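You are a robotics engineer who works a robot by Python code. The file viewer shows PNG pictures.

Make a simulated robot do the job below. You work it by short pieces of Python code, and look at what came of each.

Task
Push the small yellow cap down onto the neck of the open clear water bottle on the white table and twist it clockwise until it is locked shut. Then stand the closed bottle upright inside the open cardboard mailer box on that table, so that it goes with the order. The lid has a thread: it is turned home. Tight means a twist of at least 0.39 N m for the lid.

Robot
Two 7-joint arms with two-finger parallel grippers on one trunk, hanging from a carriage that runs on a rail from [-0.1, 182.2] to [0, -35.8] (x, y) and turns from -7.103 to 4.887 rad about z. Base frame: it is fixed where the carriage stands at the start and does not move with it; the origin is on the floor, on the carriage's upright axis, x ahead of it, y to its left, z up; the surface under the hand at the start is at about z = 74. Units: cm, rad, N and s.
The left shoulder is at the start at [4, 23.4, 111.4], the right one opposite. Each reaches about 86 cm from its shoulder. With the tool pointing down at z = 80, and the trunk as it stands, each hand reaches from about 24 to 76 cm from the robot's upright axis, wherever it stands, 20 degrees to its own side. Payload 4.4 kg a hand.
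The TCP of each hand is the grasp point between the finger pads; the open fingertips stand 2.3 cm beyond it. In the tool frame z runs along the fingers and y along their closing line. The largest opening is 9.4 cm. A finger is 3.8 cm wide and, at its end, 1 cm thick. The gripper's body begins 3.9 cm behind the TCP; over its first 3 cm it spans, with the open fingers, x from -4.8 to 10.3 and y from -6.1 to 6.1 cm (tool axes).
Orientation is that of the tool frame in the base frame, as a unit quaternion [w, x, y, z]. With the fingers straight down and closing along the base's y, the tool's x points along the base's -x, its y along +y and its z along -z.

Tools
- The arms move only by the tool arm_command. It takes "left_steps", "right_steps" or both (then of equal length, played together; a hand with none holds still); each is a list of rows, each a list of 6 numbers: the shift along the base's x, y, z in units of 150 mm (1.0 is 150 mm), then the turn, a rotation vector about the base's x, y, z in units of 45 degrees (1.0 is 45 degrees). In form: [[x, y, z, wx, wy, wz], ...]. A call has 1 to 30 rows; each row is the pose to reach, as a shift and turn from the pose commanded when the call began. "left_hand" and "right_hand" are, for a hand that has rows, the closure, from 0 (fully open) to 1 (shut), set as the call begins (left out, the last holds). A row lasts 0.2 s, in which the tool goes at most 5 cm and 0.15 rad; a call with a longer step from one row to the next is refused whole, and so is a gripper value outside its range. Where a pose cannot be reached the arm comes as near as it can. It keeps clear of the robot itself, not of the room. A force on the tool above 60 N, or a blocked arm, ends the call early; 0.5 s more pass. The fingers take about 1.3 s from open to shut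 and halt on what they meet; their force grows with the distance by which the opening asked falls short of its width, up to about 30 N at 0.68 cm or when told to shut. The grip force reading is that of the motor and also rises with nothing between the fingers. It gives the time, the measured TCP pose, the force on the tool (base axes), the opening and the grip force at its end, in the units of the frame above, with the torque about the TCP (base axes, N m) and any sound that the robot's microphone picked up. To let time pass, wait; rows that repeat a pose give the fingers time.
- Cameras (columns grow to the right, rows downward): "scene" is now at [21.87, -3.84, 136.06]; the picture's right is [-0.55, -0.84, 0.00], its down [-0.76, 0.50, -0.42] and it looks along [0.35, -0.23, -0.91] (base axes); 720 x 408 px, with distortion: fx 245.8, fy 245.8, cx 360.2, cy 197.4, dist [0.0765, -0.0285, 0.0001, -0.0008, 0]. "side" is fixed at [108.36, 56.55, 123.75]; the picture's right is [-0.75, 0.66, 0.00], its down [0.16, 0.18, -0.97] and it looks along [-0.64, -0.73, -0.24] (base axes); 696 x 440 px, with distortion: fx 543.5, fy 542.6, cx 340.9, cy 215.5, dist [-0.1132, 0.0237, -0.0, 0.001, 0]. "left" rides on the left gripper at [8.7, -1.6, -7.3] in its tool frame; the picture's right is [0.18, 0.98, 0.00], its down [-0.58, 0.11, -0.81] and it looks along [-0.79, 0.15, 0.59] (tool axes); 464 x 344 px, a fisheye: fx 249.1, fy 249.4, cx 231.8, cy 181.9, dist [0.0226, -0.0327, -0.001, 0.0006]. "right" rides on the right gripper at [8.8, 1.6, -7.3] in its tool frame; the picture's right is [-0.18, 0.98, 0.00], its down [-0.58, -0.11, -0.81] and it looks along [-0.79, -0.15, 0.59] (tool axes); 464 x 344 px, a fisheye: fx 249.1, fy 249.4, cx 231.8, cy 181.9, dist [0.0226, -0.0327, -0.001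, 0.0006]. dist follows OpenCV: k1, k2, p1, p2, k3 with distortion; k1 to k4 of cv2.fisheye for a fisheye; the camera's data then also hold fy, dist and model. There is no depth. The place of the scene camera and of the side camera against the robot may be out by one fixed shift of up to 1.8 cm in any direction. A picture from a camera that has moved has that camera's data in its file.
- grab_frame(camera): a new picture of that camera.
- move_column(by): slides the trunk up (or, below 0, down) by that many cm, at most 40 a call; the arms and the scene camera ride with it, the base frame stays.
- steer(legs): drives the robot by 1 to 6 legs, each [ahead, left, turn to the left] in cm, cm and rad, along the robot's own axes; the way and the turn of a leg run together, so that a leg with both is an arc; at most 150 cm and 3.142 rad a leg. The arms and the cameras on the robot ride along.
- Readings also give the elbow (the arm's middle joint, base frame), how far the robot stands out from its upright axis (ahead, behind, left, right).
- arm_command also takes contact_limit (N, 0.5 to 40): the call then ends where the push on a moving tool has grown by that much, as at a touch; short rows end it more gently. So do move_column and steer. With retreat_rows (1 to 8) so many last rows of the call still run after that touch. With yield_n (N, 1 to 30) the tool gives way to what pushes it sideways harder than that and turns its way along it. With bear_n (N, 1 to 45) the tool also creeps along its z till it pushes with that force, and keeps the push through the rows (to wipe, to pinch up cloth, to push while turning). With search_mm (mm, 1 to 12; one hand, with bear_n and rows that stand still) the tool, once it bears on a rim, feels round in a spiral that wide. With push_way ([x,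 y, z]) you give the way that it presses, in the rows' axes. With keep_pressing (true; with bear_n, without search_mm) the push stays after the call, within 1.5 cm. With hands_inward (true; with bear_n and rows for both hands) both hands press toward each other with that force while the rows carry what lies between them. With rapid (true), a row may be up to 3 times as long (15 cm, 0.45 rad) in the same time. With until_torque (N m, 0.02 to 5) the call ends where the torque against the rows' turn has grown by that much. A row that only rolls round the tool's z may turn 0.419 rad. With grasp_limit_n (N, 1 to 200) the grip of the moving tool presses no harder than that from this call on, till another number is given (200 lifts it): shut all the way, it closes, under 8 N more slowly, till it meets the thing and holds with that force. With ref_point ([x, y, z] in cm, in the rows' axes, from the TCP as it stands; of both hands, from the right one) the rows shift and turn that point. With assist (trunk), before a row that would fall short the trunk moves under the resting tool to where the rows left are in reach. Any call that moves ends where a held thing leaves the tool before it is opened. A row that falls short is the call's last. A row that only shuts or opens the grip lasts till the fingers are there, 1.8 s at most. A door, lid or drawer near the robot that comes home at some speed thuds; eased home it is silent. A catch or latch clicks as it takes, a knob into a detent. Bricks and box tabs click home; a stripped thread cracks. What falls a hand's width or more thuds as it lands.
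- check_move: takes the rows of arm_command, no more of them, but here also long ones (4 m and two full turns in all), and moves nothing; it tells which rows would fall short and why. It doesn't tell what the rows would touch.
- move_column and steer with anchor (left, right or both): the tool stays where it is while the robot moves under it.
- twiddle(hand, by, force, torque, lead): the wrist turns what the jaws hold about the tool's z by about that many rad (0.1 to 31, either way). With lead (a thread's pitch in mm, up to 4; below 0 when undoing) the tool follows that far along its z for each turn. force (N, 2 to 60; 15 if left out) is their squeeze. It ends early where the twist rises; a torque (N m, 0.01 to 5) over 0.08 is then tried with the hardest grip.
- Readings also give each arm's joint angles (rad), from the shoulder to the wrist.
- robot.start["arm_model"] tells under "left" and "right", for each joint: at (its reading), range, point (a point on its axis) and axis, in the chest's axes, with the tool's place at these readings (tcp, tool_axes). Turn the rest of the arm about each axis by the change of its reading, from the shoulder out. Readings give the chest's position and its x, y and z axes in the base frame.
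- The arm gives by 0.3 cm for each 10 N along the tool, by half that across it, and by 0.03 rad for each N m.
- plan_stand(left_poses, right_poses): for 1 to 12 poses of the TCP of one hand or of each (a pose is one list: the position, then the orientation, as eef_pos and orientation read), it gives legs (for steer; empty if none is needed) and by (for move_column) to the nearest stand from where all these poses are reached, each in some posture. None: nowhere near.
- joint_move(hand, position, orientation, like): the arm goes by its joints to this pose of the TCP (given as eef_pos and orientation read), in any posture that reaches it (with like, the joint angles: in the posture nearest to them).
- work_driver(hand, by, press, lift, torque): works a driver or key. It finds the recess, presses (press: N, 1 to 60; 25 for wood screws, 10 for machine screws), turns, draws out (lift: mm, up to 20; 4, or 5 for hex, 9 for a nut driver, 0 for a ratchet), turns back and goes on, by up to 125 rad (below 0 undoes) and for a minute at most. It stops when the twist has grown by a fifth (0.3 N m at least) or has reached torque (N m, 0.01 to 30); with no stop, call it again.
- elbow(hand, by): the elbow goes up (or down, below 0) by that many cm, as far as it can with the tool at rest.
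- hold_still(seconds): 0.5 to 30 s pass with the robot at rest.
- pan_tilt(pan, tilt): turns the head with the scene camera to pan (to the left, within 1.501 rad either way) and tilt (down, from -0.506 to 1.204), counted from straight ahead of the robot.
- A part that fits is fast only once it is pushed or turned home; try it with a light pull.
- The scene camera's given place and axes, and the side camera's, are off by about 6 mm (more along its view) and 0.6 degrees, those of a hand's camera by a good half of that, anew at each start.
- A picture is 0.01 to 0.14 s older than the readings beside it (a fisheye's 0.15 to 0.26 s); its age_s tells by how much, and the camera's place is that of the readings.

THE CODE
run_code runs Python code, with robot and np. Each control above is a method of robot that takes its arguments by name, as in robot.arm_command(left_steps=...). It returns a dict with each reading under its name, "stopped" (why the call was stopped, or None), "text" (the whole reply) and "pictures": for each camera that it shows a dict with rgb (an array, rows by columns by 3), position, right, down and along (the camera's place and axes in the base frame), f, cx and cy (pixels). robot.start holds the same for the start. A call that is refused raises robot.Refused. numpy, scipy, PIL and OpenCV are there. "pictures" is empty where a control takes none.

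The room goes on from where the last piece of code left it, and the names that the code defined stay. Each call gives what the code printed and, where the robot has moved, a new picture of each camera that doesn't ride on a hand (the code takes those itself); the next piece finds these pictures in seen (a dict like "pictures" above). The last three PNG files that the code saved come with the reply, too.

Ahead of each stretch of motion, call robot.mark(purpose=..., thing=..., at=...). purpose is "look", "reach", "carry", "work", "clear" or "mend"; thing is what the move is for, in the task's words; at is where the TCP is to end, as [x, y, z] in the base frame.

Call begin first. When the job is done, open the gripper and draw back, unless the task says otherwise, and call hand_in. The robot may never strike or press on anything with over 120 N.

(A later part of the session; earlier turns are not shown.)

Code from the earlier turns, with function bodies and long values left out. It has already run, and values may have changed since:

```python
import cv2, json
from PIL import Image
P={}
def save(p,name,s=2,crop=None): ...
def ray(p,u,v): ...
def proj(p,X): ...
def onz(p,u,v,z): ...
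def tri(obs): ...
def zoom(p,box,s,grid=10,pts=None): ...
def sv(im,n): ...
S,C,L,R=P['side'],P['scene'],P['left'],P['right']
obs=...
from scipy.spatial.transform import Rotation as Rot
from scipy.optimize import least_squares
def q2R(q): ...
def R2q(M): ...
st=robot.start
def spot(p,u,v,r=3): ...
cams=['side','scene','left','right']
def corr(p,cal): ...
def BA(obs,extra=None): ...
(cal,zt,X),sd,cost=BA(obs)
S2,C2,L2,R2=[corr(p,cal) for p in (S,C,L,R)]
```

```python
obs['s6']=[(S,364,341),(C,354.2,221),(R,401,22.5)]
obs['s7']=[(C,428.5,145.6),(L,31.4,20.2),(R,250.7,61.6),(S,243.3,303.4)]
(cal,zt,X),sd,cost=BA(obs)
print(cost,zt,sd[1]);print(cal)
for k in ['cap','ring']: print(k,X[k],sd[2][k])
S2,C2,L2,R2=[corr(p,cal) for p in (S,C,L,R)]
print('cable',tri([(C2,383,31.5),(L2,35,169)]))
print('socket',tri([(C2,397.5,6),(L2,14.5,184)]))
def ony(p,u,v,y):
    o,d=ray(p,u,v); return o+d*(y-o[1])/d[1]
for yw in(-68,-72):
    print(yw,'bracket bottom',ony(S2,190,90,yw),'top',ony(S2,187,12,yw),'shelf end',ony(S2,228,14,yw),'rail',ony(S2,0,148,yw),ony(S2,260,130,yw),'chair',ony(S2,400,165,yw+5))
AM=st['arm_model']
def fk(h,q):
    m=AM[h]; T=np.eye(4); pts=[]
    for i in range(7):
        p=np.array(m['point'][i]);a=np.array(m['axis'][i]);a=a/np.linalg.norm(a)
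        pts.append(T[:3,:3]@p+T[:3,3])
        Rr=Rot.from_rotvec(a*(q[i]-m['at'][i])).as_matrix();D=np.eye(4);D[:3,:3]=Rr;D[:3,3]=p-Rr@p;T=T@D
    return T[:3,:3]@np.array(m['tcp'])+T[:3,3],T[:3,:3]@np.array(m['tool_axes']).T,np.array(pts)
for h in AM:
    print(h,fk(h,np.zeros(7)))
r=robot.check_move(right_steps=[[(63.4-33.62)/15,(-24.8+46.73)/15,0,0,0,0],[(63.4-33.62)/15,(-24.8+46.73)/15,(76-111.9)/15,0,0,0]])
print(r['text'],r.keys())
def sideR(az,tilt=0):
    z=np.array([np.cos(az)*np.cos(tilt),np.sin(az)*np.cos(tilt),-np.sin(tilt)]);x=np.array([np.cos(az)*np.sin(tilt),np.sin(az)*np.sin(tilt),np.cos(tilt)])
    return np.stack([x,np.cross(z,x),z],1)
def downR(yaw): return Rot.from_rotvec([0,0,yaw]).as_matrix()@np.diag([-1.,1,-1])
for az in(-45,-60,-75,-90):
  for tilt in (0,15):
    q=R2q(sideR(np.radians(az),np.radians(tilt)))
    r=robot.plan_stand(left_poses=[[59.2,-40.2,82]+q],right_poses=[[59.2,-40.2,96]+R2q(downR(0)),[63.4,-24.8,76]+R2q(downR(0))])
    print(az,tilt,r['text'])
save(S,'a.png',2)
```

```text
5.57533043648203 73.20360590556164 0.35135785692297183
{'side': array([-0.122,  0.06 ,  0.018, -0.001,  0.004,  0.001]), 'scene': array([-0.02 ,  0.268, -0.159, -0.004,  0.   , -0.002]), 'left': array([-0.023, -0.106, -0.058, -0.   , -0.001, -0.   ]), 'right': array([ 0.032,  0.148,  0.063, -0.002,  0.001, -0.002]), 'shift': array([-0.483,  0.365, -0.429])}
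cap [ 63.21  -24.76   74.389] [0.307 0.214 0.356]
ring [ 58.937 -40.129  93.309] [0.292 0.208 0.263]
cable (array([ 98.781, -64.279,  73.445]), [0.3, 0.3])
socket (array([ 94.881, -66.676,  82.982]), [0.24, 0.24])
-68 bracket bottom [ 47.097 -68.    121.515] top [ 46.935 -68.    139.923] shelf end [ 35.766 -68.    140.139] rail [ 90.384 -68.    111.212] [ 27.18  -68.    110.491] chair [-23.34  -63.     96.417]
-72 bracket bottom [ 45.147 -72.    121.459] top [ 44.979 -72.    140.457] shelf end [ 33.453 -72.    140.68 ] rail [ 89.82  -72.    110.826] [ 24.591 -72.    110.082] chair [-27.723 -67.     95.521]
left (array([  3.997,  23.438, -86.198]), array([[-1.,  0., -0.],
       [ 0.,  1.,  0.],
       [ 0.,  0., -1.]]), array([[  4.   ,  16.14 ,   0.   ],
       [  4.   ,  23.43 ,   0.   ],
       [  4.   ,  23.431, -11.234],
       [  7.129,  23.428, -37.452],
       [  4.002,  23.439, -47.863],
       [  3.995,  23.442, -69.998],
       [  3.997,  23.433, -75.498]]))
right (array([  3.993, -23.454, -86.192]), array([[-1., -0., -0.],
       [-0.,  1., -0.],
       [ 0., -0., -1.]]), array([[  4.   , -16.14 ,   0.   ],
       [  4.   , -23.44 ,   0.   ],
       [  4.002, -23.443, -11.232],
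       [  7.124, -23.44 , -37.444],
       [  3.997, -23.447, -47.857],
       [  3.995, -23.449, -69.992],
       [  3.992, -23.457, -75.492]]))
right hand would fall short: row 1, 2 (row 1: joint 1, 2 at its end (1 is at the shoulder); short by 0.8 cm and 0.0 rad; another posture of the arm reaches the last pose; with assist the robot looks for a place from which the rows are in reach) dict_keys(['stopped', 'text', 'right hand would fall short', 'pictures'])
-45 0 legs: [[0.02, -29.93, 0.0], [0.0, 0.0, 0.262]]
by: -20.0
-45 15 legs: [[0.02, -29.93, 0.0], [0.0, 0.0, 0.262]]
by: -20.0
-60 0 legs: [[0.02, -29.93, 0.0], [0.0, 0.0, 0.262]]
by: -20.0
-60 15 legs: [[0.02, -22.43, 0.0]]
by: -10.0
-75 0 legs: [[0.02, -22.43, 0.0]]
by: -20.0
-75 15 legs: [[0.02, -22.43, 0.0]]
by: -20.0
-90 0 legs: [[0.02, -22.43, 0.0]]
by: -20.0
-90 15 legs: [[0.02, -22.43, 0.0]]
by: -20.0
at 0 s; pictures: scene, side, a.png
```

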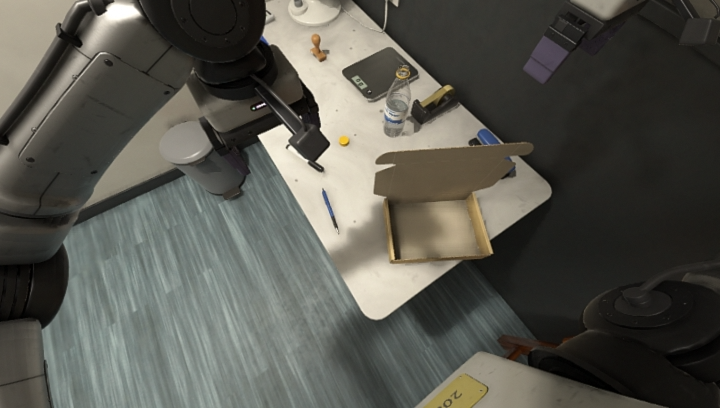

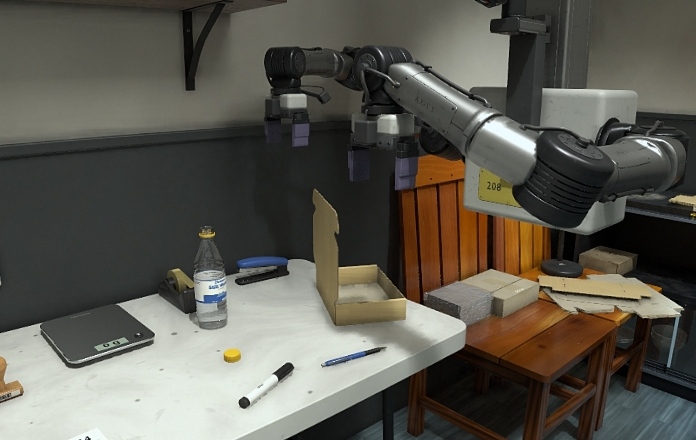

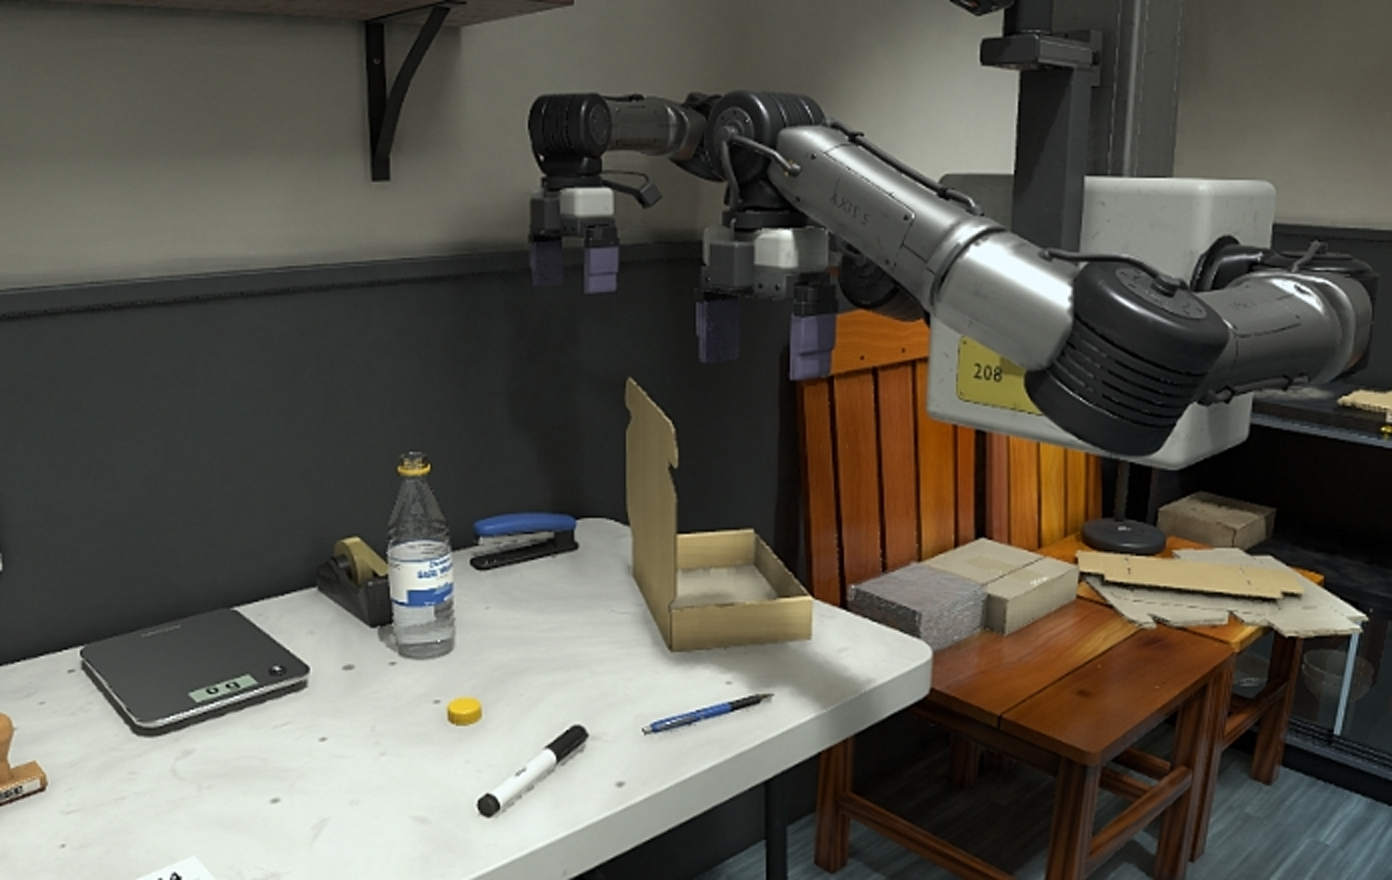

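```python
def chestT(y,hd,z=111.43,x=0): return np.array([x,y,z]),Rot.from_rotvec([0,0,hd]).as_matrix()
def fkb(h,q,ch):
    p,M,pts=fk(h,q); return ch[0]+ch[1]@p,ch[1]@M,pts@ch[1].T+ch[0]
def ik(h,p,M,ch,q0,q3=None,w=.02):
    rg=np.array(AM[h]['range']); q0=np.clip(q0,rg[:,0]+.01,rg[:,1]-.01)
    def res(q):
        a,B,_=fkb(h,q,ch); r=np.r_[a-p,30*Rot.from_matrix(B@M.T).as_rotvec(),w*(q-q0)]
        return r if q3 is None else np.r_[r,10*(q[2]-q3)]
    o=least_squares(res,q0,bounds=(rg[:,0],rg[:,1])); return o.x,np.linalg.norm(o.fun[:6])
lidpts=np.array([np.r_[np.array([41.8,-19.])*(1-s)+np.array([26.2,-47.5])*s,z] for s in np.linspace(0,1,20) for z in np.linspace(78,98,11)])
def segd(a,b,Pts):
    t=np.clip((Pts-a)@(b-a)/((b-a)@(b-a)),0,1); return np.linalg.norm(Pts-a-np.outer(t,b-a),axis=1).min()
def clr(h,q,ch):
    p,M,pts=fkb(h,q,ch); return [round(segd(a,b,lidpts),1) for a,b in((pts[1],pts[3]),(pts[3],pts[4]),(pts[4],pts[5]),(pts[5],p))]
qR0=np.array(st['right_joint angles']); qL0=np.array(st['left_joint angles'])
ch=chestT(8,0)
for yaw in(0,.8,1.57):
 for q3 in(-2.0,-2.35):
  for z in(104,76):
    q,e=ik('right',np.array([63.2,-24.8,z]),downR(yaw),ch,np.array([1.9,.4,-2.2,1.2,2.0,-1.3,0]),q3)
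    print('cap',yaw,z,q,round(e,2),fkb('right',q,ch)[2][3],np.array(clr('right',q,ch)))
ch2=chestT(-15,-.3)
for yaw in(0,1.57,2.5):
    q,e=ik('right',np.array([58.9,-40.1,96]),downR(yaw),ch2,np.array([1.9,.4,-2.2,1.2,2.0,-1.3,0]),-2.2)
    print('neck',yaw,q,round(e,2),fkb('right',q,ch2)[2][3],np.array(clr('right',q,ch2)))
for az in(-75,-90):
 for q3 in (-1.2,-1.7):
  for p in([58.9,-40.1,82],[58.9,-28,83],[50,-12,89],[27,-30,89],[27,-30,82]):
    q,e=ik('left',np.array(p),sideR(np.radians(az),0.05),ch2,qL0,q3)
    print('left',az,p,q,round(e,2),fkb('left',q,ch2)[2][3],np.array(clr('left',q,ch2)))
ims=[]
for h,p in(('left',L),('right',R)):
    M=q2R(st[h+'_orientation']);t=np.array(st[h+'_eef_pos'])
    pts=[t+M@np.array([x,y,z]) for x in(-1.9,0,1.9) for y in(-4.7,4.7) for z in (2.3,0,-2)]
    ims.append(zoom(p,(80,80,400,230),4,20,proj(p,pts)))
sv(np.vstack(ims),'a.png')
```

```text
cap 0 104 [ 1.949  0.692 -2.     1.245  1.902 -1.498  0.478] 0.0 [ 32.953 -37.151 121.537] [22.4 23.6 25.5 23. ]
cap 0 76 [ 1.464  0.624 -2.     1.103  1.723 -1.094  0.461] 0.0 [ 35.732 -35.001 106.714] [ 8.9  8.8 11.2 22.2]
cap 0 104 [ 2.115  0.6   -2.35   1.245  2.148 -1.333  0.397] 0.0 [ 32.64  -34.76  126.204] [26.1 28.  28.5 23. ]
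cap 0 76 [ 1.611  0.538 -2.35   1.103  2.01  -0.93   0.402] 0.0 [ 37.349 -32.729 110.586] [12.7 12.  12.9 22.2]
cap 0.8 104 [ 1.949  0.692 -2.     1.245  1.902 -1.498 -0.322] 0.0 [ 32.955 -37.148 121.537] [22.4 23.6 25.5 23. ]
cap 0.8 76 [ 1.464  0.623 -2.     1.103  1.723 -1.094 -0.339] 0.0 [ 35.734 -34.998 106.713] [ 8.9  8.8 11.2 22.2]
cap 0.8 104 [ 2.115  0.6   -2.35   1.245  2.148 -1.333 -0.403] 0.0 [ 32.642 -34.757 126.203] [26.1 28.  28.5 23. ]
cap 0.8 76 [ 1.611  0.538 -2.35   1.103  2.01  -0.93  -0.398] 0.0 [ 37.351 -32.726 110.585] [12.7 12.  12.9 22.2]
cap 1.57 104 [ 1.949  0.692 -2.     1.245  1.902 -1.498 -1.092] 0.0 [ 32.957 -37.145 121.537] [22.4 23.6 25.5 23. ]
cap 1.57 76 [ 1.464  0.623 -2.     1.103  1.723 -1.094 -1.109] 0.0 [ 35.735 -34.995 106.713] [ 8.9  8.8 11.2 22.2]
cap 1.57 104 [ 2.115  0.6   -2.35   1.245  2.149 -1.333 -1.173] 0.0 [ 32.644 -34.755 126.203] [26.1 28.  28.5 23. ]
cap 1.57 76 [ 1.611  0.538 -2.35   1.103  2.01  -0.93  -1.168] 0.0 [ 37.352 -32.723 110.584] [12.7 12.  12.9 22.2]
neck 0 [ 1.902  0.159 -2.2    1.16   2.132 -1.22   0.492] 0.0 [ 30.212 -52.487 121.832] [21.6 24.6 25.8 25.1]
neck 1.57 [ 1.902  0.159 -2.2    1.16   2.132 -1.22  -1.078] 0.0 [ 30.215 -52.481 121.829] [21.6 24.6 25.8 25.1]
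neck 2.5 [ 1.902  0.159 -2.2    1.16   2.132 -1.22  -2.008] 0.0 [ 30.215 -52.479 121.83 ] [21.6 24.6 25.8 25.1]
left -75 [58.9, -40.1, 82] [ 0.855  0.262 -1.2    1.234  2.808 -0.142  1.201] 0.0 [40.115  4.309 88.058] [23.4 15.5  9.8 14. ]
left -75 [58.9, -28, 83] [ 0.799  0.573 -1.184  1.521  2.862 -0.164  1.213] 0.09 [39.436 16.018 89.229] [33.9 27.1 14.5 14.2]
left -75 [50, -12, 89] [ 0.623  1.072 -1.066  2.078  2.862 -0.097  1.308] 1.22 [32.577 32.501 95.804] [41.8 43.  22.6 10.6]
left -75 [27, -30, 89] [-0.062  0.24  -0.843  2.368  0.28  -0.62   3.002] 0.95 [12.5   12.593 74.437] [40.9 33.6 19.   8. ]
left -75 [27, -30, 82] [ 0.209  0.485 -1.2    2.211  2.69   0.418  0.801] 0.0 [23.047 17.956 77.92 ] [39.7 31.8 18.9  7.7]
left -75 [58.9, -40.1, 82] [ 1.136  0.298 -1.707  1.251  1.385  0.319  3.002] 0.39 [44.759  4.075 95.589] [23.2 16.7 11.  13.7]
left -75 [58.9, -28, 83] [ 0.912  0.603 -1.32   1.549  2.862 -0.108  1.306] 2.37 [41.34  16.364 92.113] [33.7 27.4 14.5 14.3]
left -75 [50, -12, 89] [ 1.115  1.123 -1.703  2.075  1.26   0.316  3.002] 0.13 [ 36.469  32.169 102.688] [41.6 42.8 22.9 10.8]
left -75 [27, -30, 89] [ 0.812  0.517 -1.7    2.378  2.507  0.857  1.348] 0.0 [38.796 14.074 87.69 ] [32.7 24.1 18.5  7.8]
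left -75 [27, -30, 82] [ 0.671  0.534 -1.7    2.211  2.272  0.714  1.481] 0.0 [35.372 15.758 84.698] [34.7 26.3 18.9  7.7]
left -90 [58.9, -40.1, 82] [ 0.914  0.228 -1.2    1.06   2.665 -0.518  1.347] 0.0 [41.164  2.681 89.641] [21.7 15.6 12.5 17.8]
left -90 [58.9, -28, 83] [ 0.862  0.543 -1.2    1.364  2.732 -0.527  1.352] 0.0 [40.775 14.569 90.439] [32.6 26.9 18.4 17.1]
left -90 [50, -12, 89] [ 0.728  1.061 -1.144  1.943  2.862 -0.448  1.321] 0.43 [34.113 31.742 96.799] [41.5 42.8 24.5 10.7]
left -90 [27, -30, 89] [ 0.245  0.457 -1.003  2.31   0.641 -0.472  3.002] 0.94 [24.559 16.761 78.112] [38.9 29.5 15.2  7.7]
left -90 [27, -30, 82] [ 0.26   0.518 -1.134  2.16   0.6   -0.246  3.002] 0.36 [25.04  18.607 78.962] [39.4 30.8 15.3  7.7]
left -90 [58.9, -40.1, 82] [ 1.009  0.263 -1.377  1.092  2.862 -0.459  1.279] 1.46 [42.936  3.322 92.25 ] [22.4 16.6 13.3 17.7]
left -90 [58.9, -28, 83] [ 0.97   0.572 -1.359  1.386  2.862 -0.477  1.304] 1.65 [42.445 14.927 93.225] [32.5 27.4 18.4 17.1]
left -90 [50, -12, 89] [ 0.924  1.083 -1.348  1.966  2.862 -0.394  1.368] 2.96 [35.921 31.556 99.778] [41.4 42.4 23.8 10.3]
left -90 [27, -30, 89] [ 0.904  0.585 -1.7    2.331  2.567  0.506  1.405] 0.0 [40.572 15.912 90.729] [33.6 25.  15.5  7.8]
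left -90 [27, -30, 82] [ 0.758  0.584 -1.7    2.167  2.236  0.389  1.611] 0.0 [37.441 16.849 87.215] [34.9 26.4 15.5  7.7]
at 0 s; pictures: a.png
```

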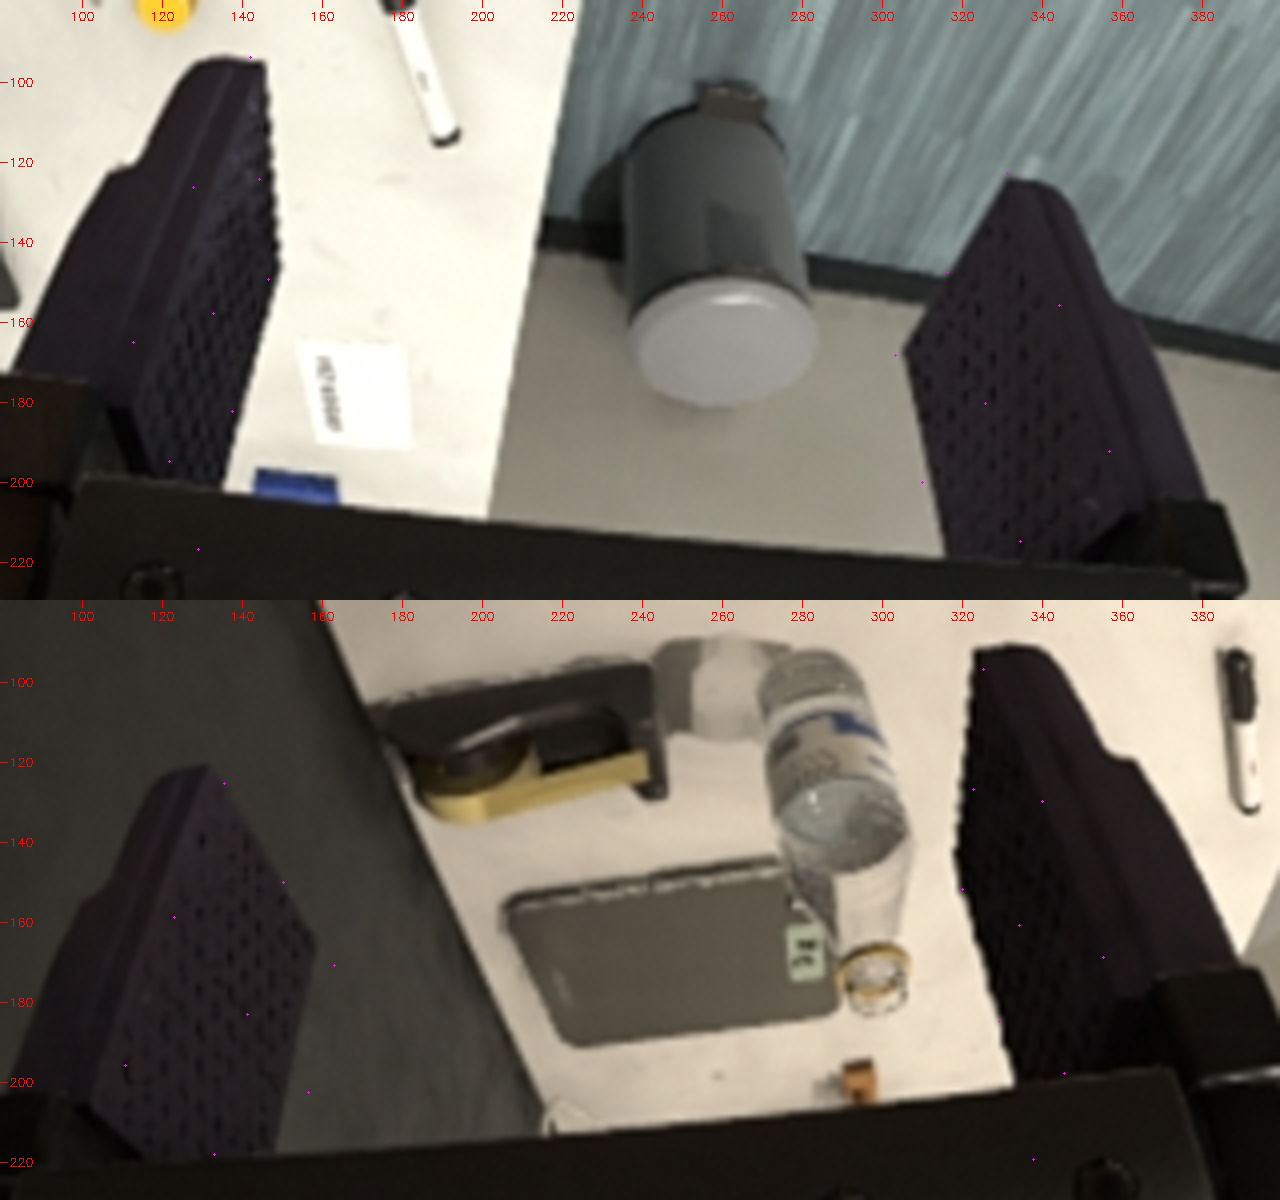

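```python
ch=chestT(7,0)
qT,e=ik('right',np.array([63.2,-24.8,108]),downR(1.3),ch,np.array([1.9,.4,-2.2,1.2,2.0,-1.3,0]),-2.3)
print(qT,e)
for s in np.linspace(0,1,11):
    q=qR0+(qT-qR0)*s; p,M,pts=fkb('right',q,ch); print(round(s,1),p,M[:,2],'elbow',pts[3],'wrist',pts[5])
print(fkb('left',qL0,ch)[2])
```

```text
[ 2.149  0.585 -2.3    1.213  2.153 -1.418 -0.895] 1.871899721848337e-05
0.0 [ 33.619 -39.786 111.979] [ 0.001 -0.001 -1.   ] elbow [  2.67  -50.347 127.566] wrist [ 33.602 -39.762 128.179]
0.1 [ 34.403 -42.41  108.525] [ 0.03   0.185 -0.982] elbow [  2.092 -52.468 121.925] wrist [ 33.92  -45.411 124.438]
0.2 [ 36.354 -43.039 104.502] [ 0.042  0.349 -0.936] elbow [  3.502 -53.661 116.547] wrist [ 35.669 -48.693 119.667]
0.3 [ 39.394 -41.711 100.697] [ 0.028  0.476 -0.879] elbow [  6.674 -53.913 112.104] wrist [ 38.939 -49.426 114.935]
0.4 [ 43.142 -38.782  97.733] [-0.012  0.558 -0.83 ] elbow [ 11.167 -53.253 109.144] wrist [ 43.345 -47.812 111.182]
0.5 [ 47.113 -34.867  95.943] [-0.069  0.587 -0.806] elbow [ 16.394 -51.747 108.022] wrist [ 48.236 -44.377 109.01 ]
0.6 [ 50.922 -30.734  95.408] [-0.125  0.564 -0.817] elbow [ 21.697 -49.486 108.869] wrist [ 52.946 -39.861 108.639]
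0.7 [ 54.418 -27.168  96.122] [-0.159  0.488 -0.858] elbow [ 26.433 -46.581 111.593] wrist [ 56.996 -35.065 110.03 ]
0.8 [ 57.64  -24.809  98.19 ] [-0.154  0.364 -0.919] elbow [ 30.044 -43.151 115.905] wrist [ 60.143 -30.693 113.075]
0.9 [ 60.636 -24.02  101.965] [-0.101  0.198 -0.975] elbow [ 32.106 -39.31  121.368] wrist [ 62.272 -27.218 117.762]
1.0 [ 63.2 -24.8 108. ] [ 0. -0. -1.] elbow [ 32.364 -35.163 127.452] wrist [ 63.203 -24.794 124.2  ]
[[  4.     23.14  111.43 ]
 [  4.     30.43  111.43 ]
 [ 15.18   31.508 111.198]
 [ 41.57   31.205 111.985]
 [ 44.659  21.807 116.491]
 [ 44.585   1.774 125.906]
 [ 44.574   1.775 120.406]]
at 0 s; pictures: none, as the robot has not moved
```

```python
def simj(h,q0,q1,ch):
    Z=[];E=[];T=[]
    for s in np.linspace(0,1,21):
        p,M,pts=fkb(h,q0+(q1-q0)*s,ch);Z.append(p);E.append(pts[3]);T.append(np.degrees(np.arccos(-M[2,2])))
    Z=np.array(Z);return Z[Z[:,2].argmin()],np.array(E)[:,1].min(),max(T)
for p in([38,-38,112],[43,-36,112],[48,-33,112],[55,-30,112],[48,-33,118],[55,-30,118],[62,-26,118],[62,-26,124]):
  for q3 in(-1.4,-1.8,-2.2):
    qT,e=ik('right',np.array(p),downR(1.0),ch,np.array([1.9,.8,q3,1.5,2.0,-1.3,0]),q3)
    a=simj('right',qR0,qT,ch)
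    print(p,qT,round(e,2),'elbow',fkb('right',qT,ch)[2][3].round(),'low',a[0].round(1),round(a[2]))
```

```text
code8:5: RuntimeWarning: invalid value encountered in arccos
  p,M,pts=fkb(h,q0+(q1-q0)*s,ch);Z.append(p);E.append(pts[3]);T.append(np.degrees(np.arccos(-M[2,2])))
[38, -38, 112] [ 1.875  1.415 -1.4    1.988  1.82  -1.978 -0.371] 0.0 elbow [ 12. -53. 115.] low [ 33.6 -42.  108.2] 9
[38, -38, 112] [ 2.235  1.413 -1.8    1.988  1.847 -1.917 -0.389] 0.0 elbow [ 11. -53. 116.] low [ 33.9 -41.5 107.1] 12
[38, -38, 112] [ 2.588  1.385 -2.2    1.988  1.879 -1.845 -0.411] 0.0 elbow [ 11. -53. 118.] low [ 33.9 -41.  105.9] 16
[43, -36, 112] [ 1.836  1.279 -1.4    1.871  1.78  -1.95  -0.361] 0.0 elbow [ 17. -51. 116.] low [ 36.7 -41.5 107. ] 12
[43, -36, 112] [ 2.166  1.276 -1.8    1.871  1.838 -1.846 -0.388] 0.0 elbow [ 16. -51. 119.] low [ 36.3 -41.3 105.8] 15
[43, -36, 112] [ 2.486  1.23  -2.2    1.871  1.906 -1.727 -0.426] 0.0 elbow [ 15. -51. 122.] low [ 37.3 -39.5 104.5] 19
[48, -33, 112] [ 1.806  1.131 -1.4    1.745  1.745 -1.928 -0.345] 0.0 elbow [ 22. -49. 116.] low [ 39.9 -40.7 105.8] 14
[48, -33, 112] [ 2.108  1.127 -1.8    1.745  1.841 -1.785 -0.379] 0.0 elbow [ 21. -49. 120.] low [ 39.4 -40.1 104.5] 18
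[48, -33, 112] [ 2.398  1.066 -2.2    1.745  1.952 -1.629 -0.432] 0.0 elbow [ 19. -48. 125.] low [ 40.5 -37.5 103. ] 23
[55, -30, 112] [ 1.776  0.936 -1.4    1.509  1.678 -1.912 -0.397] 0.0 elbow [ 28. -45. 117.] low [ 44.4 -40.6 104.1] 17
[55, -30, 112] [ 2.039  0.931 -1.8    1.509  1.837 -1.737 -0.431] 0.0 elbow [ 26. -45. 122.] low [ 43.5 -39.6 102.6] 22
[55, -30, 112] [ 2.287  0.86  -2.2    1.509  2.016 -1.555 -0.499] 0.0 elbow [ 25. -43. 127.] low [ 44.6 -36.  100.8] 28
[48, -33, 118] [ 1.948  1.079 -1.435  1.655  1.806 -2.007 -0.358] 0.33 elbow [ 23. -48. 119.] low [ 38.2 -42.4 107.7] 16
[48, -33, 118] [ 2.213  1.069 -1.8    1.649  1.906 -1.882 -0.403] 0.0 elbow [ 21. -48. 123.] low [ 38.8 -41.2 106.4] 20
[48, -33, 118] [ 2.488  1.005 -2.2    1.649  2.031 -1.721 -0.472] 0.0 elbow [ 19. -47. 128.] low [ 38.7 -39.9 104.8] 25
[55, -30, 118] [ 1.885  0.881 -1.4    1.409  1.715 -2.007 -0.423] 0.0 elbow [ 29. -43. 120.] low [ 42.  -43.1 106. ] 19
[55, -30, 118] [ 2.132  0.877 -1.8    1.408  1.89  -1.832 -0.467] 0.0 elbow [ 27. -43. 125.] low [ 42.7 -41.1 104.4] 24
[55, -30, 118] [ 2.365  0.805 -2.2    1.408  2.082 -1.654 -0.547] 0.0 elbow [ 25. -42. 130.] low [ 43.8 -37.8 102.5] 30
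[62, -26, 118] [ 1.861  0.654 -1.4    1.097  1.625 -1.984 -0.526] 0.0 elbow [ 34. -37. 121.] low [ 48.4 -42.3 103.7] 23
[62, -26, 118] [ 2.057  0.65  -1.8    1.097  1.881 -1.809 -0.56 ] 0.0 elbow [ 32. -37. 126.] low [ 46.8 -40.9 101.7] 28
[62, -26, 118] [ 2.239  0.582 -2.2    1.097  2.15  -1.641 -0.641] 0.0 elbow [ 31. -35. 130.] low [ 47.5 -37.1  99.4] 35
[62, -26, 124] [ 1.993  0.591 -1.488  0.958  1.686 -2.007 -0.592] 0.77 elbow [ 34. -35. 125.] low [ 47.5 -43.8 104.5] 25
[62, -26, 124] [ 2.127  0.567 -1.8    0.926  1.902 -1.911 -0.638] 0.0 elbow [ 33. -34. 128.] low [ 48.  -41.7 102.6] 30
[62, -26, 124] [ 2.282  0.506 -2.2    0.926  2.191 -1.763 -0.717] 0.0 elbow [ 31. -32. 132.] low [ 48.5 -37.9 100. ] 37
at 0 s; pictures: none, as the robot has not moved
```

```python
ch=chestT(6,0)
pA=np.array([41,-37.5,113.]);qA,e=ik('right',pA,downR(.8),ch,np.array([1.9,1.2,-1.45,1.8,1.8,-1.8,0]),-1.45)
pB=np.array([63.2,-24.8,103.]);qB,e2=ik('right',pB,downR(1.9),ch,np.array([2.1,.6,-2.3,1.2,2.1,-1.3,-1.5]),-2.3)
print(qA,e,simj('right',qR0,qA,ch)); print(qB,e2)
for s in np.linspace(0,1,6): print(fkb('right',qA+(qB-qA)*s,ch)[0])
def show(r,keys=None):
    global last
    last=r; print(r['text'])
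robot.mark(purpose='reach',thing='small yellow cap',at=[63.2,-24.8,75.9])
r=robot.steer(legs=[[0,6,0]]); show(r)
assert not r['stopped']
r=robot.joint_move(hand='right',position=pA.tolist(),orientation=[float(x) for x in R2q(downR(.8))],like=qA.tolist()); show(r)
```

```text
[ 1.916  1.321 -1.45   1.911  1.817 -1.967 -0.155] 3.723027062452296e-06 (array([ 34.867, -42.974, 107.727]), np.float64(-54.95527276967062), np.float64(11.621235769297215))
[ 2.082  0.591 -2.3    1.268  2.112 -1.328 -1.447] 2.067303674226004e-06
[ 41.  -37.5 113. ]
[ 46.209 -33.667 110.587]
[ 50.814 -30.193 108.049]
[ 55.024 -27.451 105.642]
[ 59.081 -25.657 103.777]
[ 63.2 -24.8 103. ]
clock: 1.5
left_eef_pos: [44.52, 0.69, 109.56]
left_orientation: [0.0, 0.0, 1.0, -0.001]
left_ft_force: [0.3, 0.4, 0.2]
left_ft_torque: [-0.02, 0.02, 0.0]
left_finger_gap: 9.43
left_grasp_force: 0.0
left_joint angles: [1.55, 0.096, -1.129, 1.67, 1.595, -2.011, 1.576]
left_elbow: [41.34, 30.34, 112.17]
right_eef_pos: [33.65, -40.86, 111.88]
right_orientation: [0.0, 0.001, 1.0, 0.0]
right_ft_force: [-0.1, -0.6, -0.5]
right_ft_torque: [0.0, 0.0, 0.0]
right_finger_gap: 9.39
right_grasp_force: 0.1
right_joint angles: [0.276, 2.016, -0.084, 2.073, 2.046, -1.545, 0.415]
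right_elbow: [2.89, -51.5, 127.7]
trunk travel left (down, up): [-33.1, 43.9]
robot x, y, heading: [-0.34, 5.82, -0.005]
stands out: [49.9, 9.4, 30.8, 65.5]
chest position: [0.04, 5.91, 111.34]
chest axes: [[1.0, 0.0, 0.0], [0.0, 1.0, -0.0004], [0.0, 0.0004, 1.0]]
head pan, tilt: [-0.579, 1.141]
clock: 5.9
left_eef_pos: [44.58, 0.81, 109.7]
left_orientation: [0.0, 0.0, 1.0, -0.001]
left_ft_force: [0.1, -0.1, -0.6]
left_ft_torque: [-0.02, -0.03, 0.01]
left_finger_gap: 9.43
left_grasp_force: 0.1
left_joint angles: [1.55, 0.096, -1.129, 1.67, 1.593, -2.011, 1.576]
left_elbow: [41.34, 30.34, 112.17]
right_eef_pos: [41.02, -37.39, 113.01]
right_orientation: [0.001, -0.389, 0.921, 0.001]
right_ft_force: [-0.2, 0.2, 0.3]
right_ft_torque: [-0.03, 0.02, 0.03]
right_finger_gap: 9.39
right_grasp_force: 0.1
right_joint angles: [2.054, 1.323, -1.611, 1.911, 1.838, -1.929, -0.166]
right_elbow: [14.94, -53.2, 116.62]
trunk travel left (down, up): [-33.1, 43.9]
robot x, y, heading: [-0.34, 5.85, -0.005]
stands out: [49.9, 9.4, 30.8, 65.9]
chest position: [-0.04, 6.04, 111.45]
chest axes: [[1.0, 0.0, 0.0001], [0.0, 1.0, 0.0001], [-0.0001, -0.0001, 1.0]]
head pan, tilt: [-0.579, 1.141]
at 6 s; pictures: scene, side
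```

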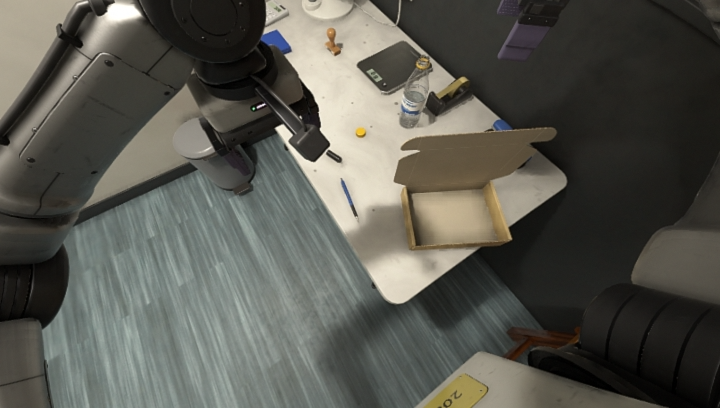

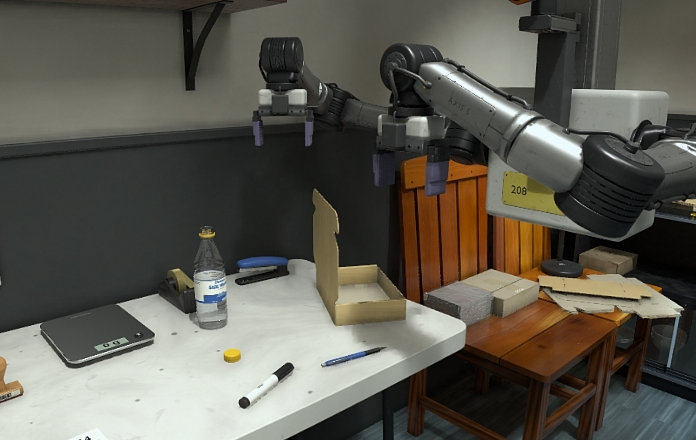

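```python
def grab(c):
    r=robot.grab_frame(camera=c);p=dict(r['pictures'][c]);p['cam']=c
    if c in('left','right'):
        src=r if c+'_eef_pos' in r else last
        p['tcp']=np.array(src[c+'_eef_pos']);p['M']=q2R(src[c+'_orientation'])
    return p
Ra=grab('right');La=grab('left');Ca=grab('scene')
r=robot.joint_move(hand='right',position=pB.tolist(),orientation=[float(x) for x in R2q(downR(1.9))],like=qB.tolist()); show(r)
import time; time.sleep(.4)
Rb=grab('right')
sv(zoom(Ra,(0,0,464,240),3,20),'a.png');sv(zoom(Rb,(0,0,464,240),3,20),'b.png')
```

```text
clock: 8.0
left_eef_pos: [44.57, 0.8, 109.69]
left_orientation: [0.0, 0.0, 1.0, -0.001]
left_ft_force: [1.1, -0.4, 0.7]
left_ft_torque: [0.02, 0.0, 0.06]
left_finger_gap: 9.43
left_grasp_force: 0.1
left_joint angles: [1.548, 0.096, -1.131, 1.67, 1.593, -2.009, 1.576]
left_elbow: [41.69, 30.41, 112.21]
right_eef_pos: [63.24, -24.78, 102.83]
right_orientation: [0.001, 0.814, -0.58, 0.0]
right_ft_force: [-0.5, 0.0, -0.6]
right_ft_torque: [0.05, -0.01, -0.02]
right_finger_gap: 9.39
right_grasp_force: 0.1
right_joint angles: [2.028, 0.623, -2.19, 1.267, 2.03, -1.382, -1.419]
right_elbow: [33.29, -37.38, 124.06]
trunk travel left (down, up): [-33.1, 43.9]
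robot x, y, heading: [-0.34, 5.85, -0.005]
stands out: [69.7, 9.4, 30.8, 51.5]
chest position: [0.02, 6.07, 111.48]
chest axes: [[1.0, 0.0, 0.0], [0.0, 1.0, 0.0], [0.0, 0.0, 1.0]]
head pan, tilt: [-0.579, 1.141]
at 8 s; pictures: scene, side, a.png, b.png
```

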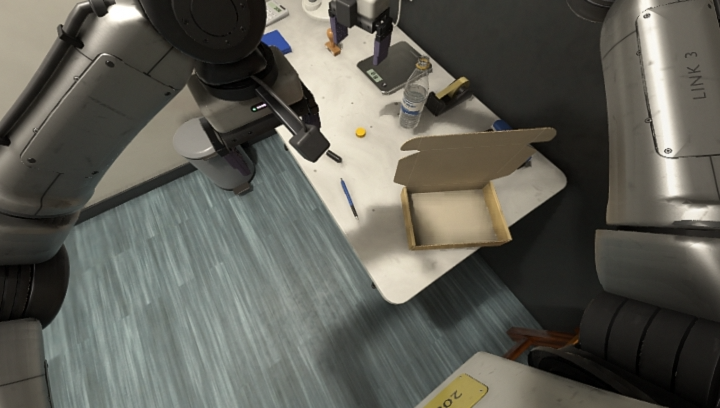

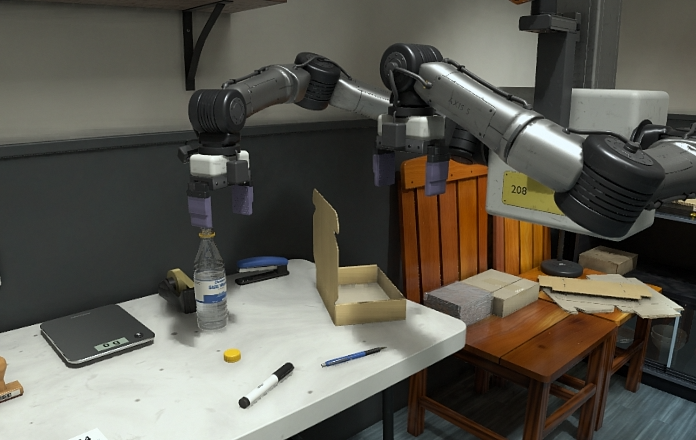

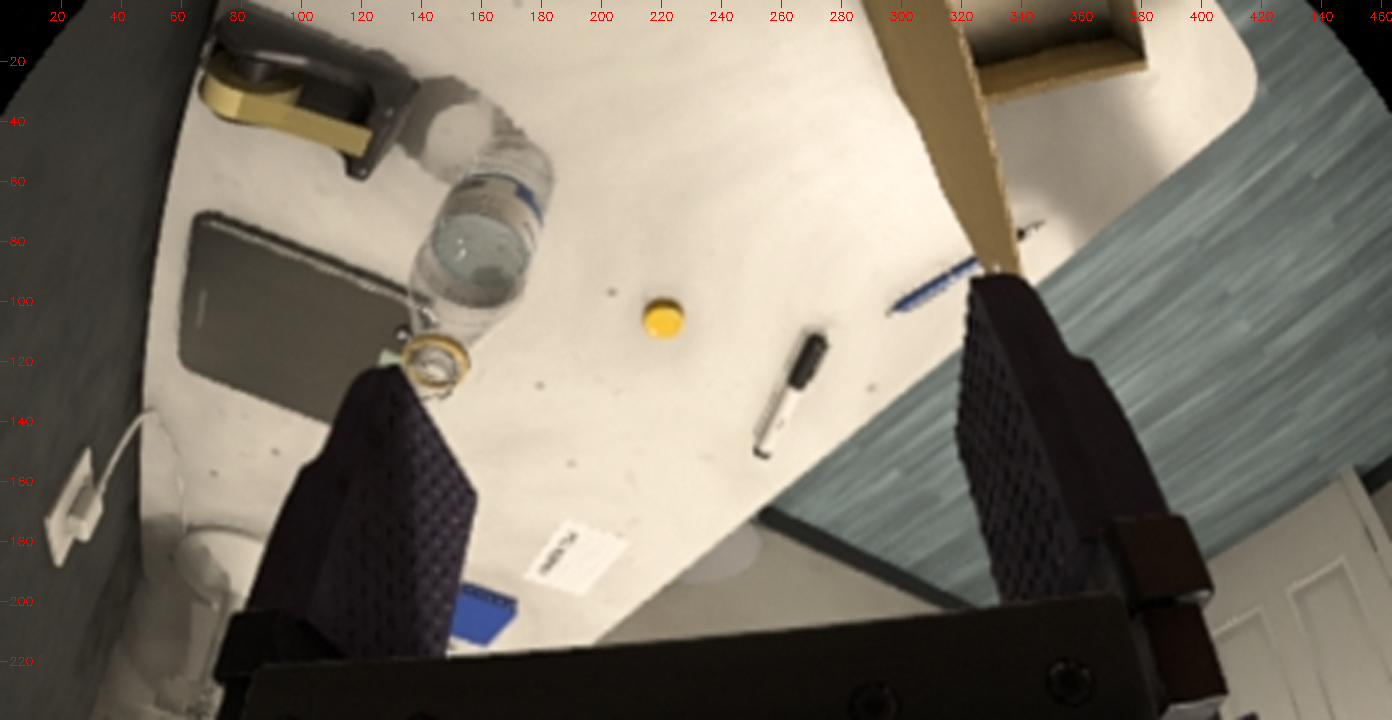

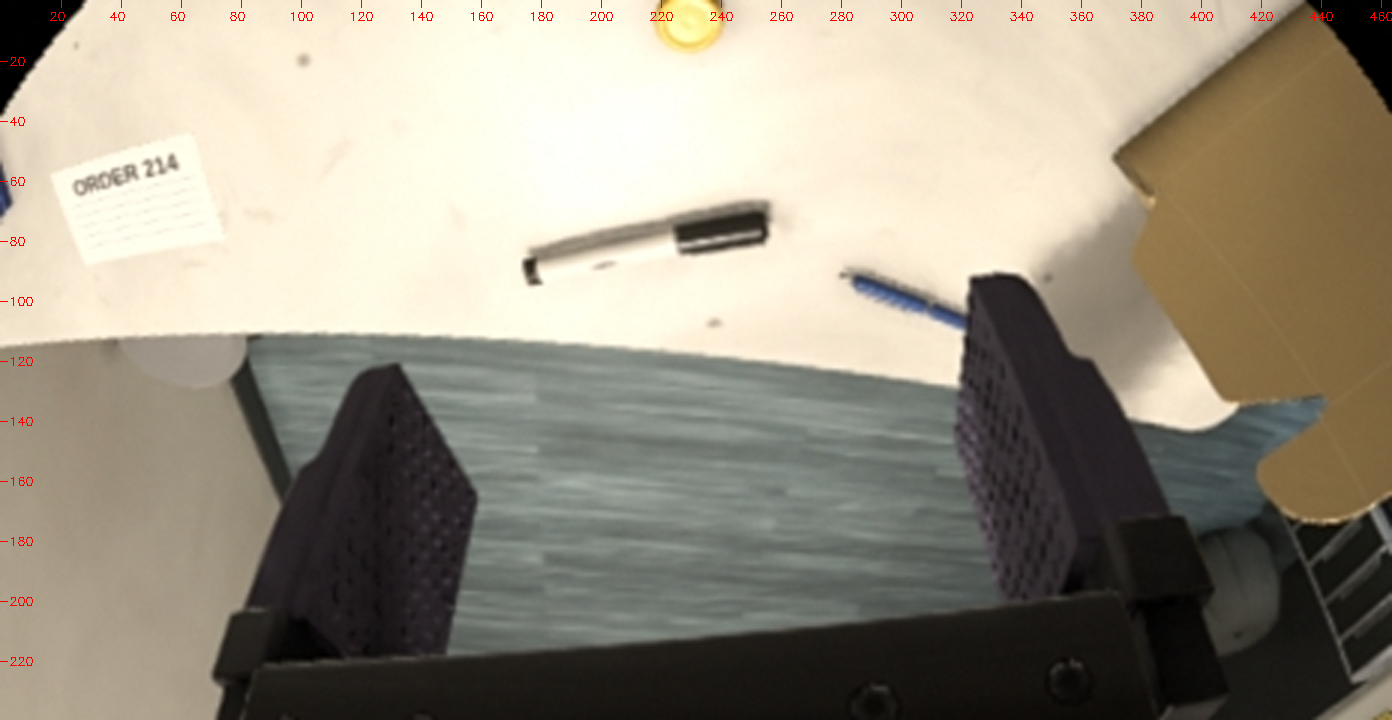

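```python
cmd={'right':(pB.copy(),downR(1.9)),'left':(np.array(last['left_eef_pos']),q2R(last['left_orientation']))}
def ease(n,a=.3):
    t=(np.arange(n)+.5)/n; v=np.minimum(1,np.minimum(t,1-t)/a+.15); return np.cumsum(v)/v.sum()
def line(h,p,M=None,n=10,frm=None):
    p0,M0=frm or cmd[h]; M=M0 if M is None else M; w=Rot.from_matrix(M@M0.T).as_rotvec()
    return [(p0+(np.array(p,float)-p0)*s,Rot.from_rotvec(w*s).as_matrix()@M0) for s in ease(n)]
def rows(h,poses):
    p0,M0=cmd[h]
    return [[float(x) for x in np.r_[(p-p0)/15,Rot.from_matrix(M@M0.T).as_rotvec()/(np.pi/4)]] for p,M in poses]
def chk(**ps):
    r=robot.check_move(**{h+'_steps':rows(h,p) for h,p in ps.items()}); print(r['text']); return 'would fall short' not in r['text']
def go(left=None,right=None,**kw):
    ps={h:p for h,p in(('left',left),('right',right)) if p}
    r=robot.arm_command(**{h+'_steps':rows(h,p) for h,p in ps.items()},**kw); show(r)
    for h,p in ps.items():
        cmd[h]=p[-1] if not(r['stopped'] or 'bear_n' in kw) else (np.array(r[h+'_eef_pos']),q2R(r[h+'_orientation']))
    return r
ps=line('right',[63.2,-24.8,84],downR(2.85),9)
if chk(right=ps):
    go(right=ps,right_hand=1-5.6/9.4)
    time.sleep(.4);Rc=grab('right');sv(zoom(Rc,(0,0,464,240),3,20),'a.png')
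```

```text
every row is in reach
clock: 10.2
left_eef_pos: [44.57, 0.8, 109.7]
left_orientation: [0.0, 0.0, 1.0, -0.001]
left_ft_force: [-0.2, -1.2, 0.0]
left_ft_torque: [0.0, -0.02, -0.01]
left_finger_gap: 9.43
left_grasp_force: 0.1
left_joint angles: [1.552, 0.096, -1.129, 1.669, 1.595, -2.011, 1.576]
left_elbow: [41.85, 30.16, 112.05]
right_eef_pos: [63.26, -24.92, 84.12]
right_orientation: [0.0, 0.99, -0.143, -0.001]
right_ft_force: [0.8, 0.2, 0.0]
right_ft_torque: [0.0, 0.04, 0.01]
right_finger_gap: 5.61
right_grasp_force: 0.0
right_joint angles: [1.669, 0.634, -2.103, 1.236, 1.82, -1.157, -2.327]
right_elbow: [35.88, -37.68, 112.89]
right joints allow a turn about the tool's z of: [5.411, -0.698]
trunk travel left (down, up): [-33.1, 43.9]
robot x, y, heading: [-0.34, 5.85, -0.005]
stands out: [74.1, 9.4, 30.8, 51.6]
chest position: [0.02, 6.0, 111.27]
chest axes: [[1.0, 0.0, -0.0001], [0.0, 1.0, 0.0], [0.0001, 0.0, 1.0]]
head pan, tilt: [-0.579, 1.141]
at 10 s; pictures: scene, side, a.png
```

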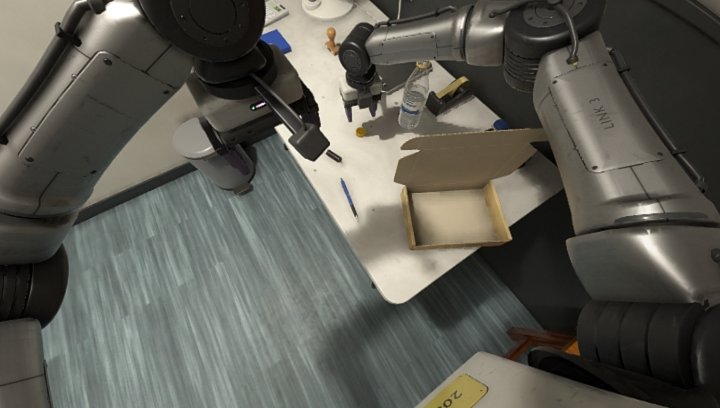

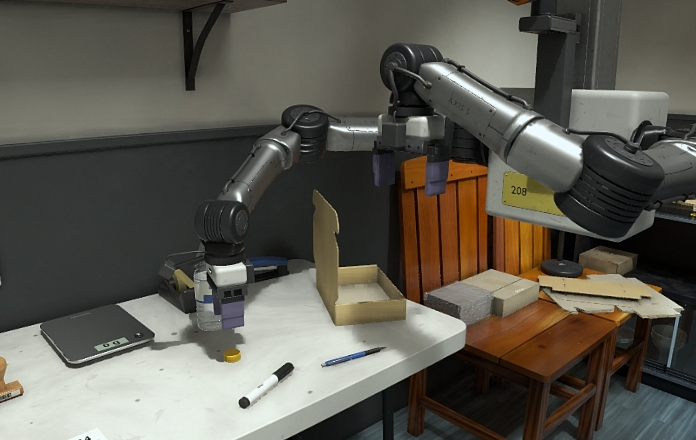

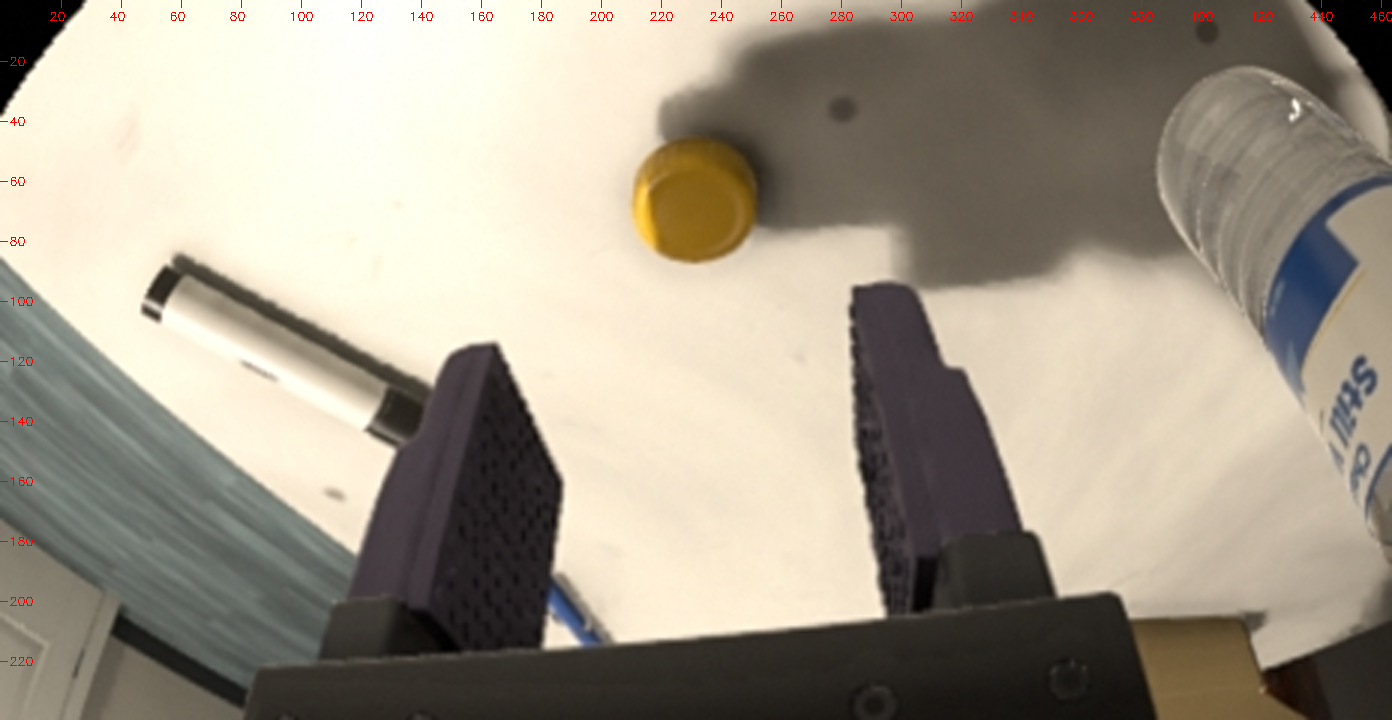

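```python
R['tcp']=np.array(st['right_eef_pos']);R['M']=q2R(st['right_orientation']);L['tcp']=np.array(st['left_eef_pos']);L['M']=q2R(st['left_orientation'])
for p in (R,Ra,Rb,Rc,L,La): print(p['M'].T@(p['position']-p['tcp']),p['M'].T@p['along'])
sv(zoom(Rc,(140,25,320,175),7,10),'a.png')
sv(np.hstack([zoom(Rb,(110,80,180,180),8,10),zoom(Rb,(295,80,365,180),8,10)]),'b.png')
sv(zoom(Ra,(120,80,305,140),7,10),'c.png')
```

```text
[ 8.75  1.63 -7.09] [-0.792 -0.151  0.592]
[ 8.877  1.581 -7.222] [-0.794 -0.149  0.59 ]
[ 8.834  1.569 -7.257] [-0.792 -0.15   0.592]
[ 8.769  1.466 -7.217] [-0.793 -0.147  0.591]
[ 8.63  -1.804 -7.186] [-0.792  0.151  0.592]
[ 8.64  -1.644 -7.177] [-0.791  0.15   0.593]
at 10 s; pictures: a.png, b.png, c.png
```

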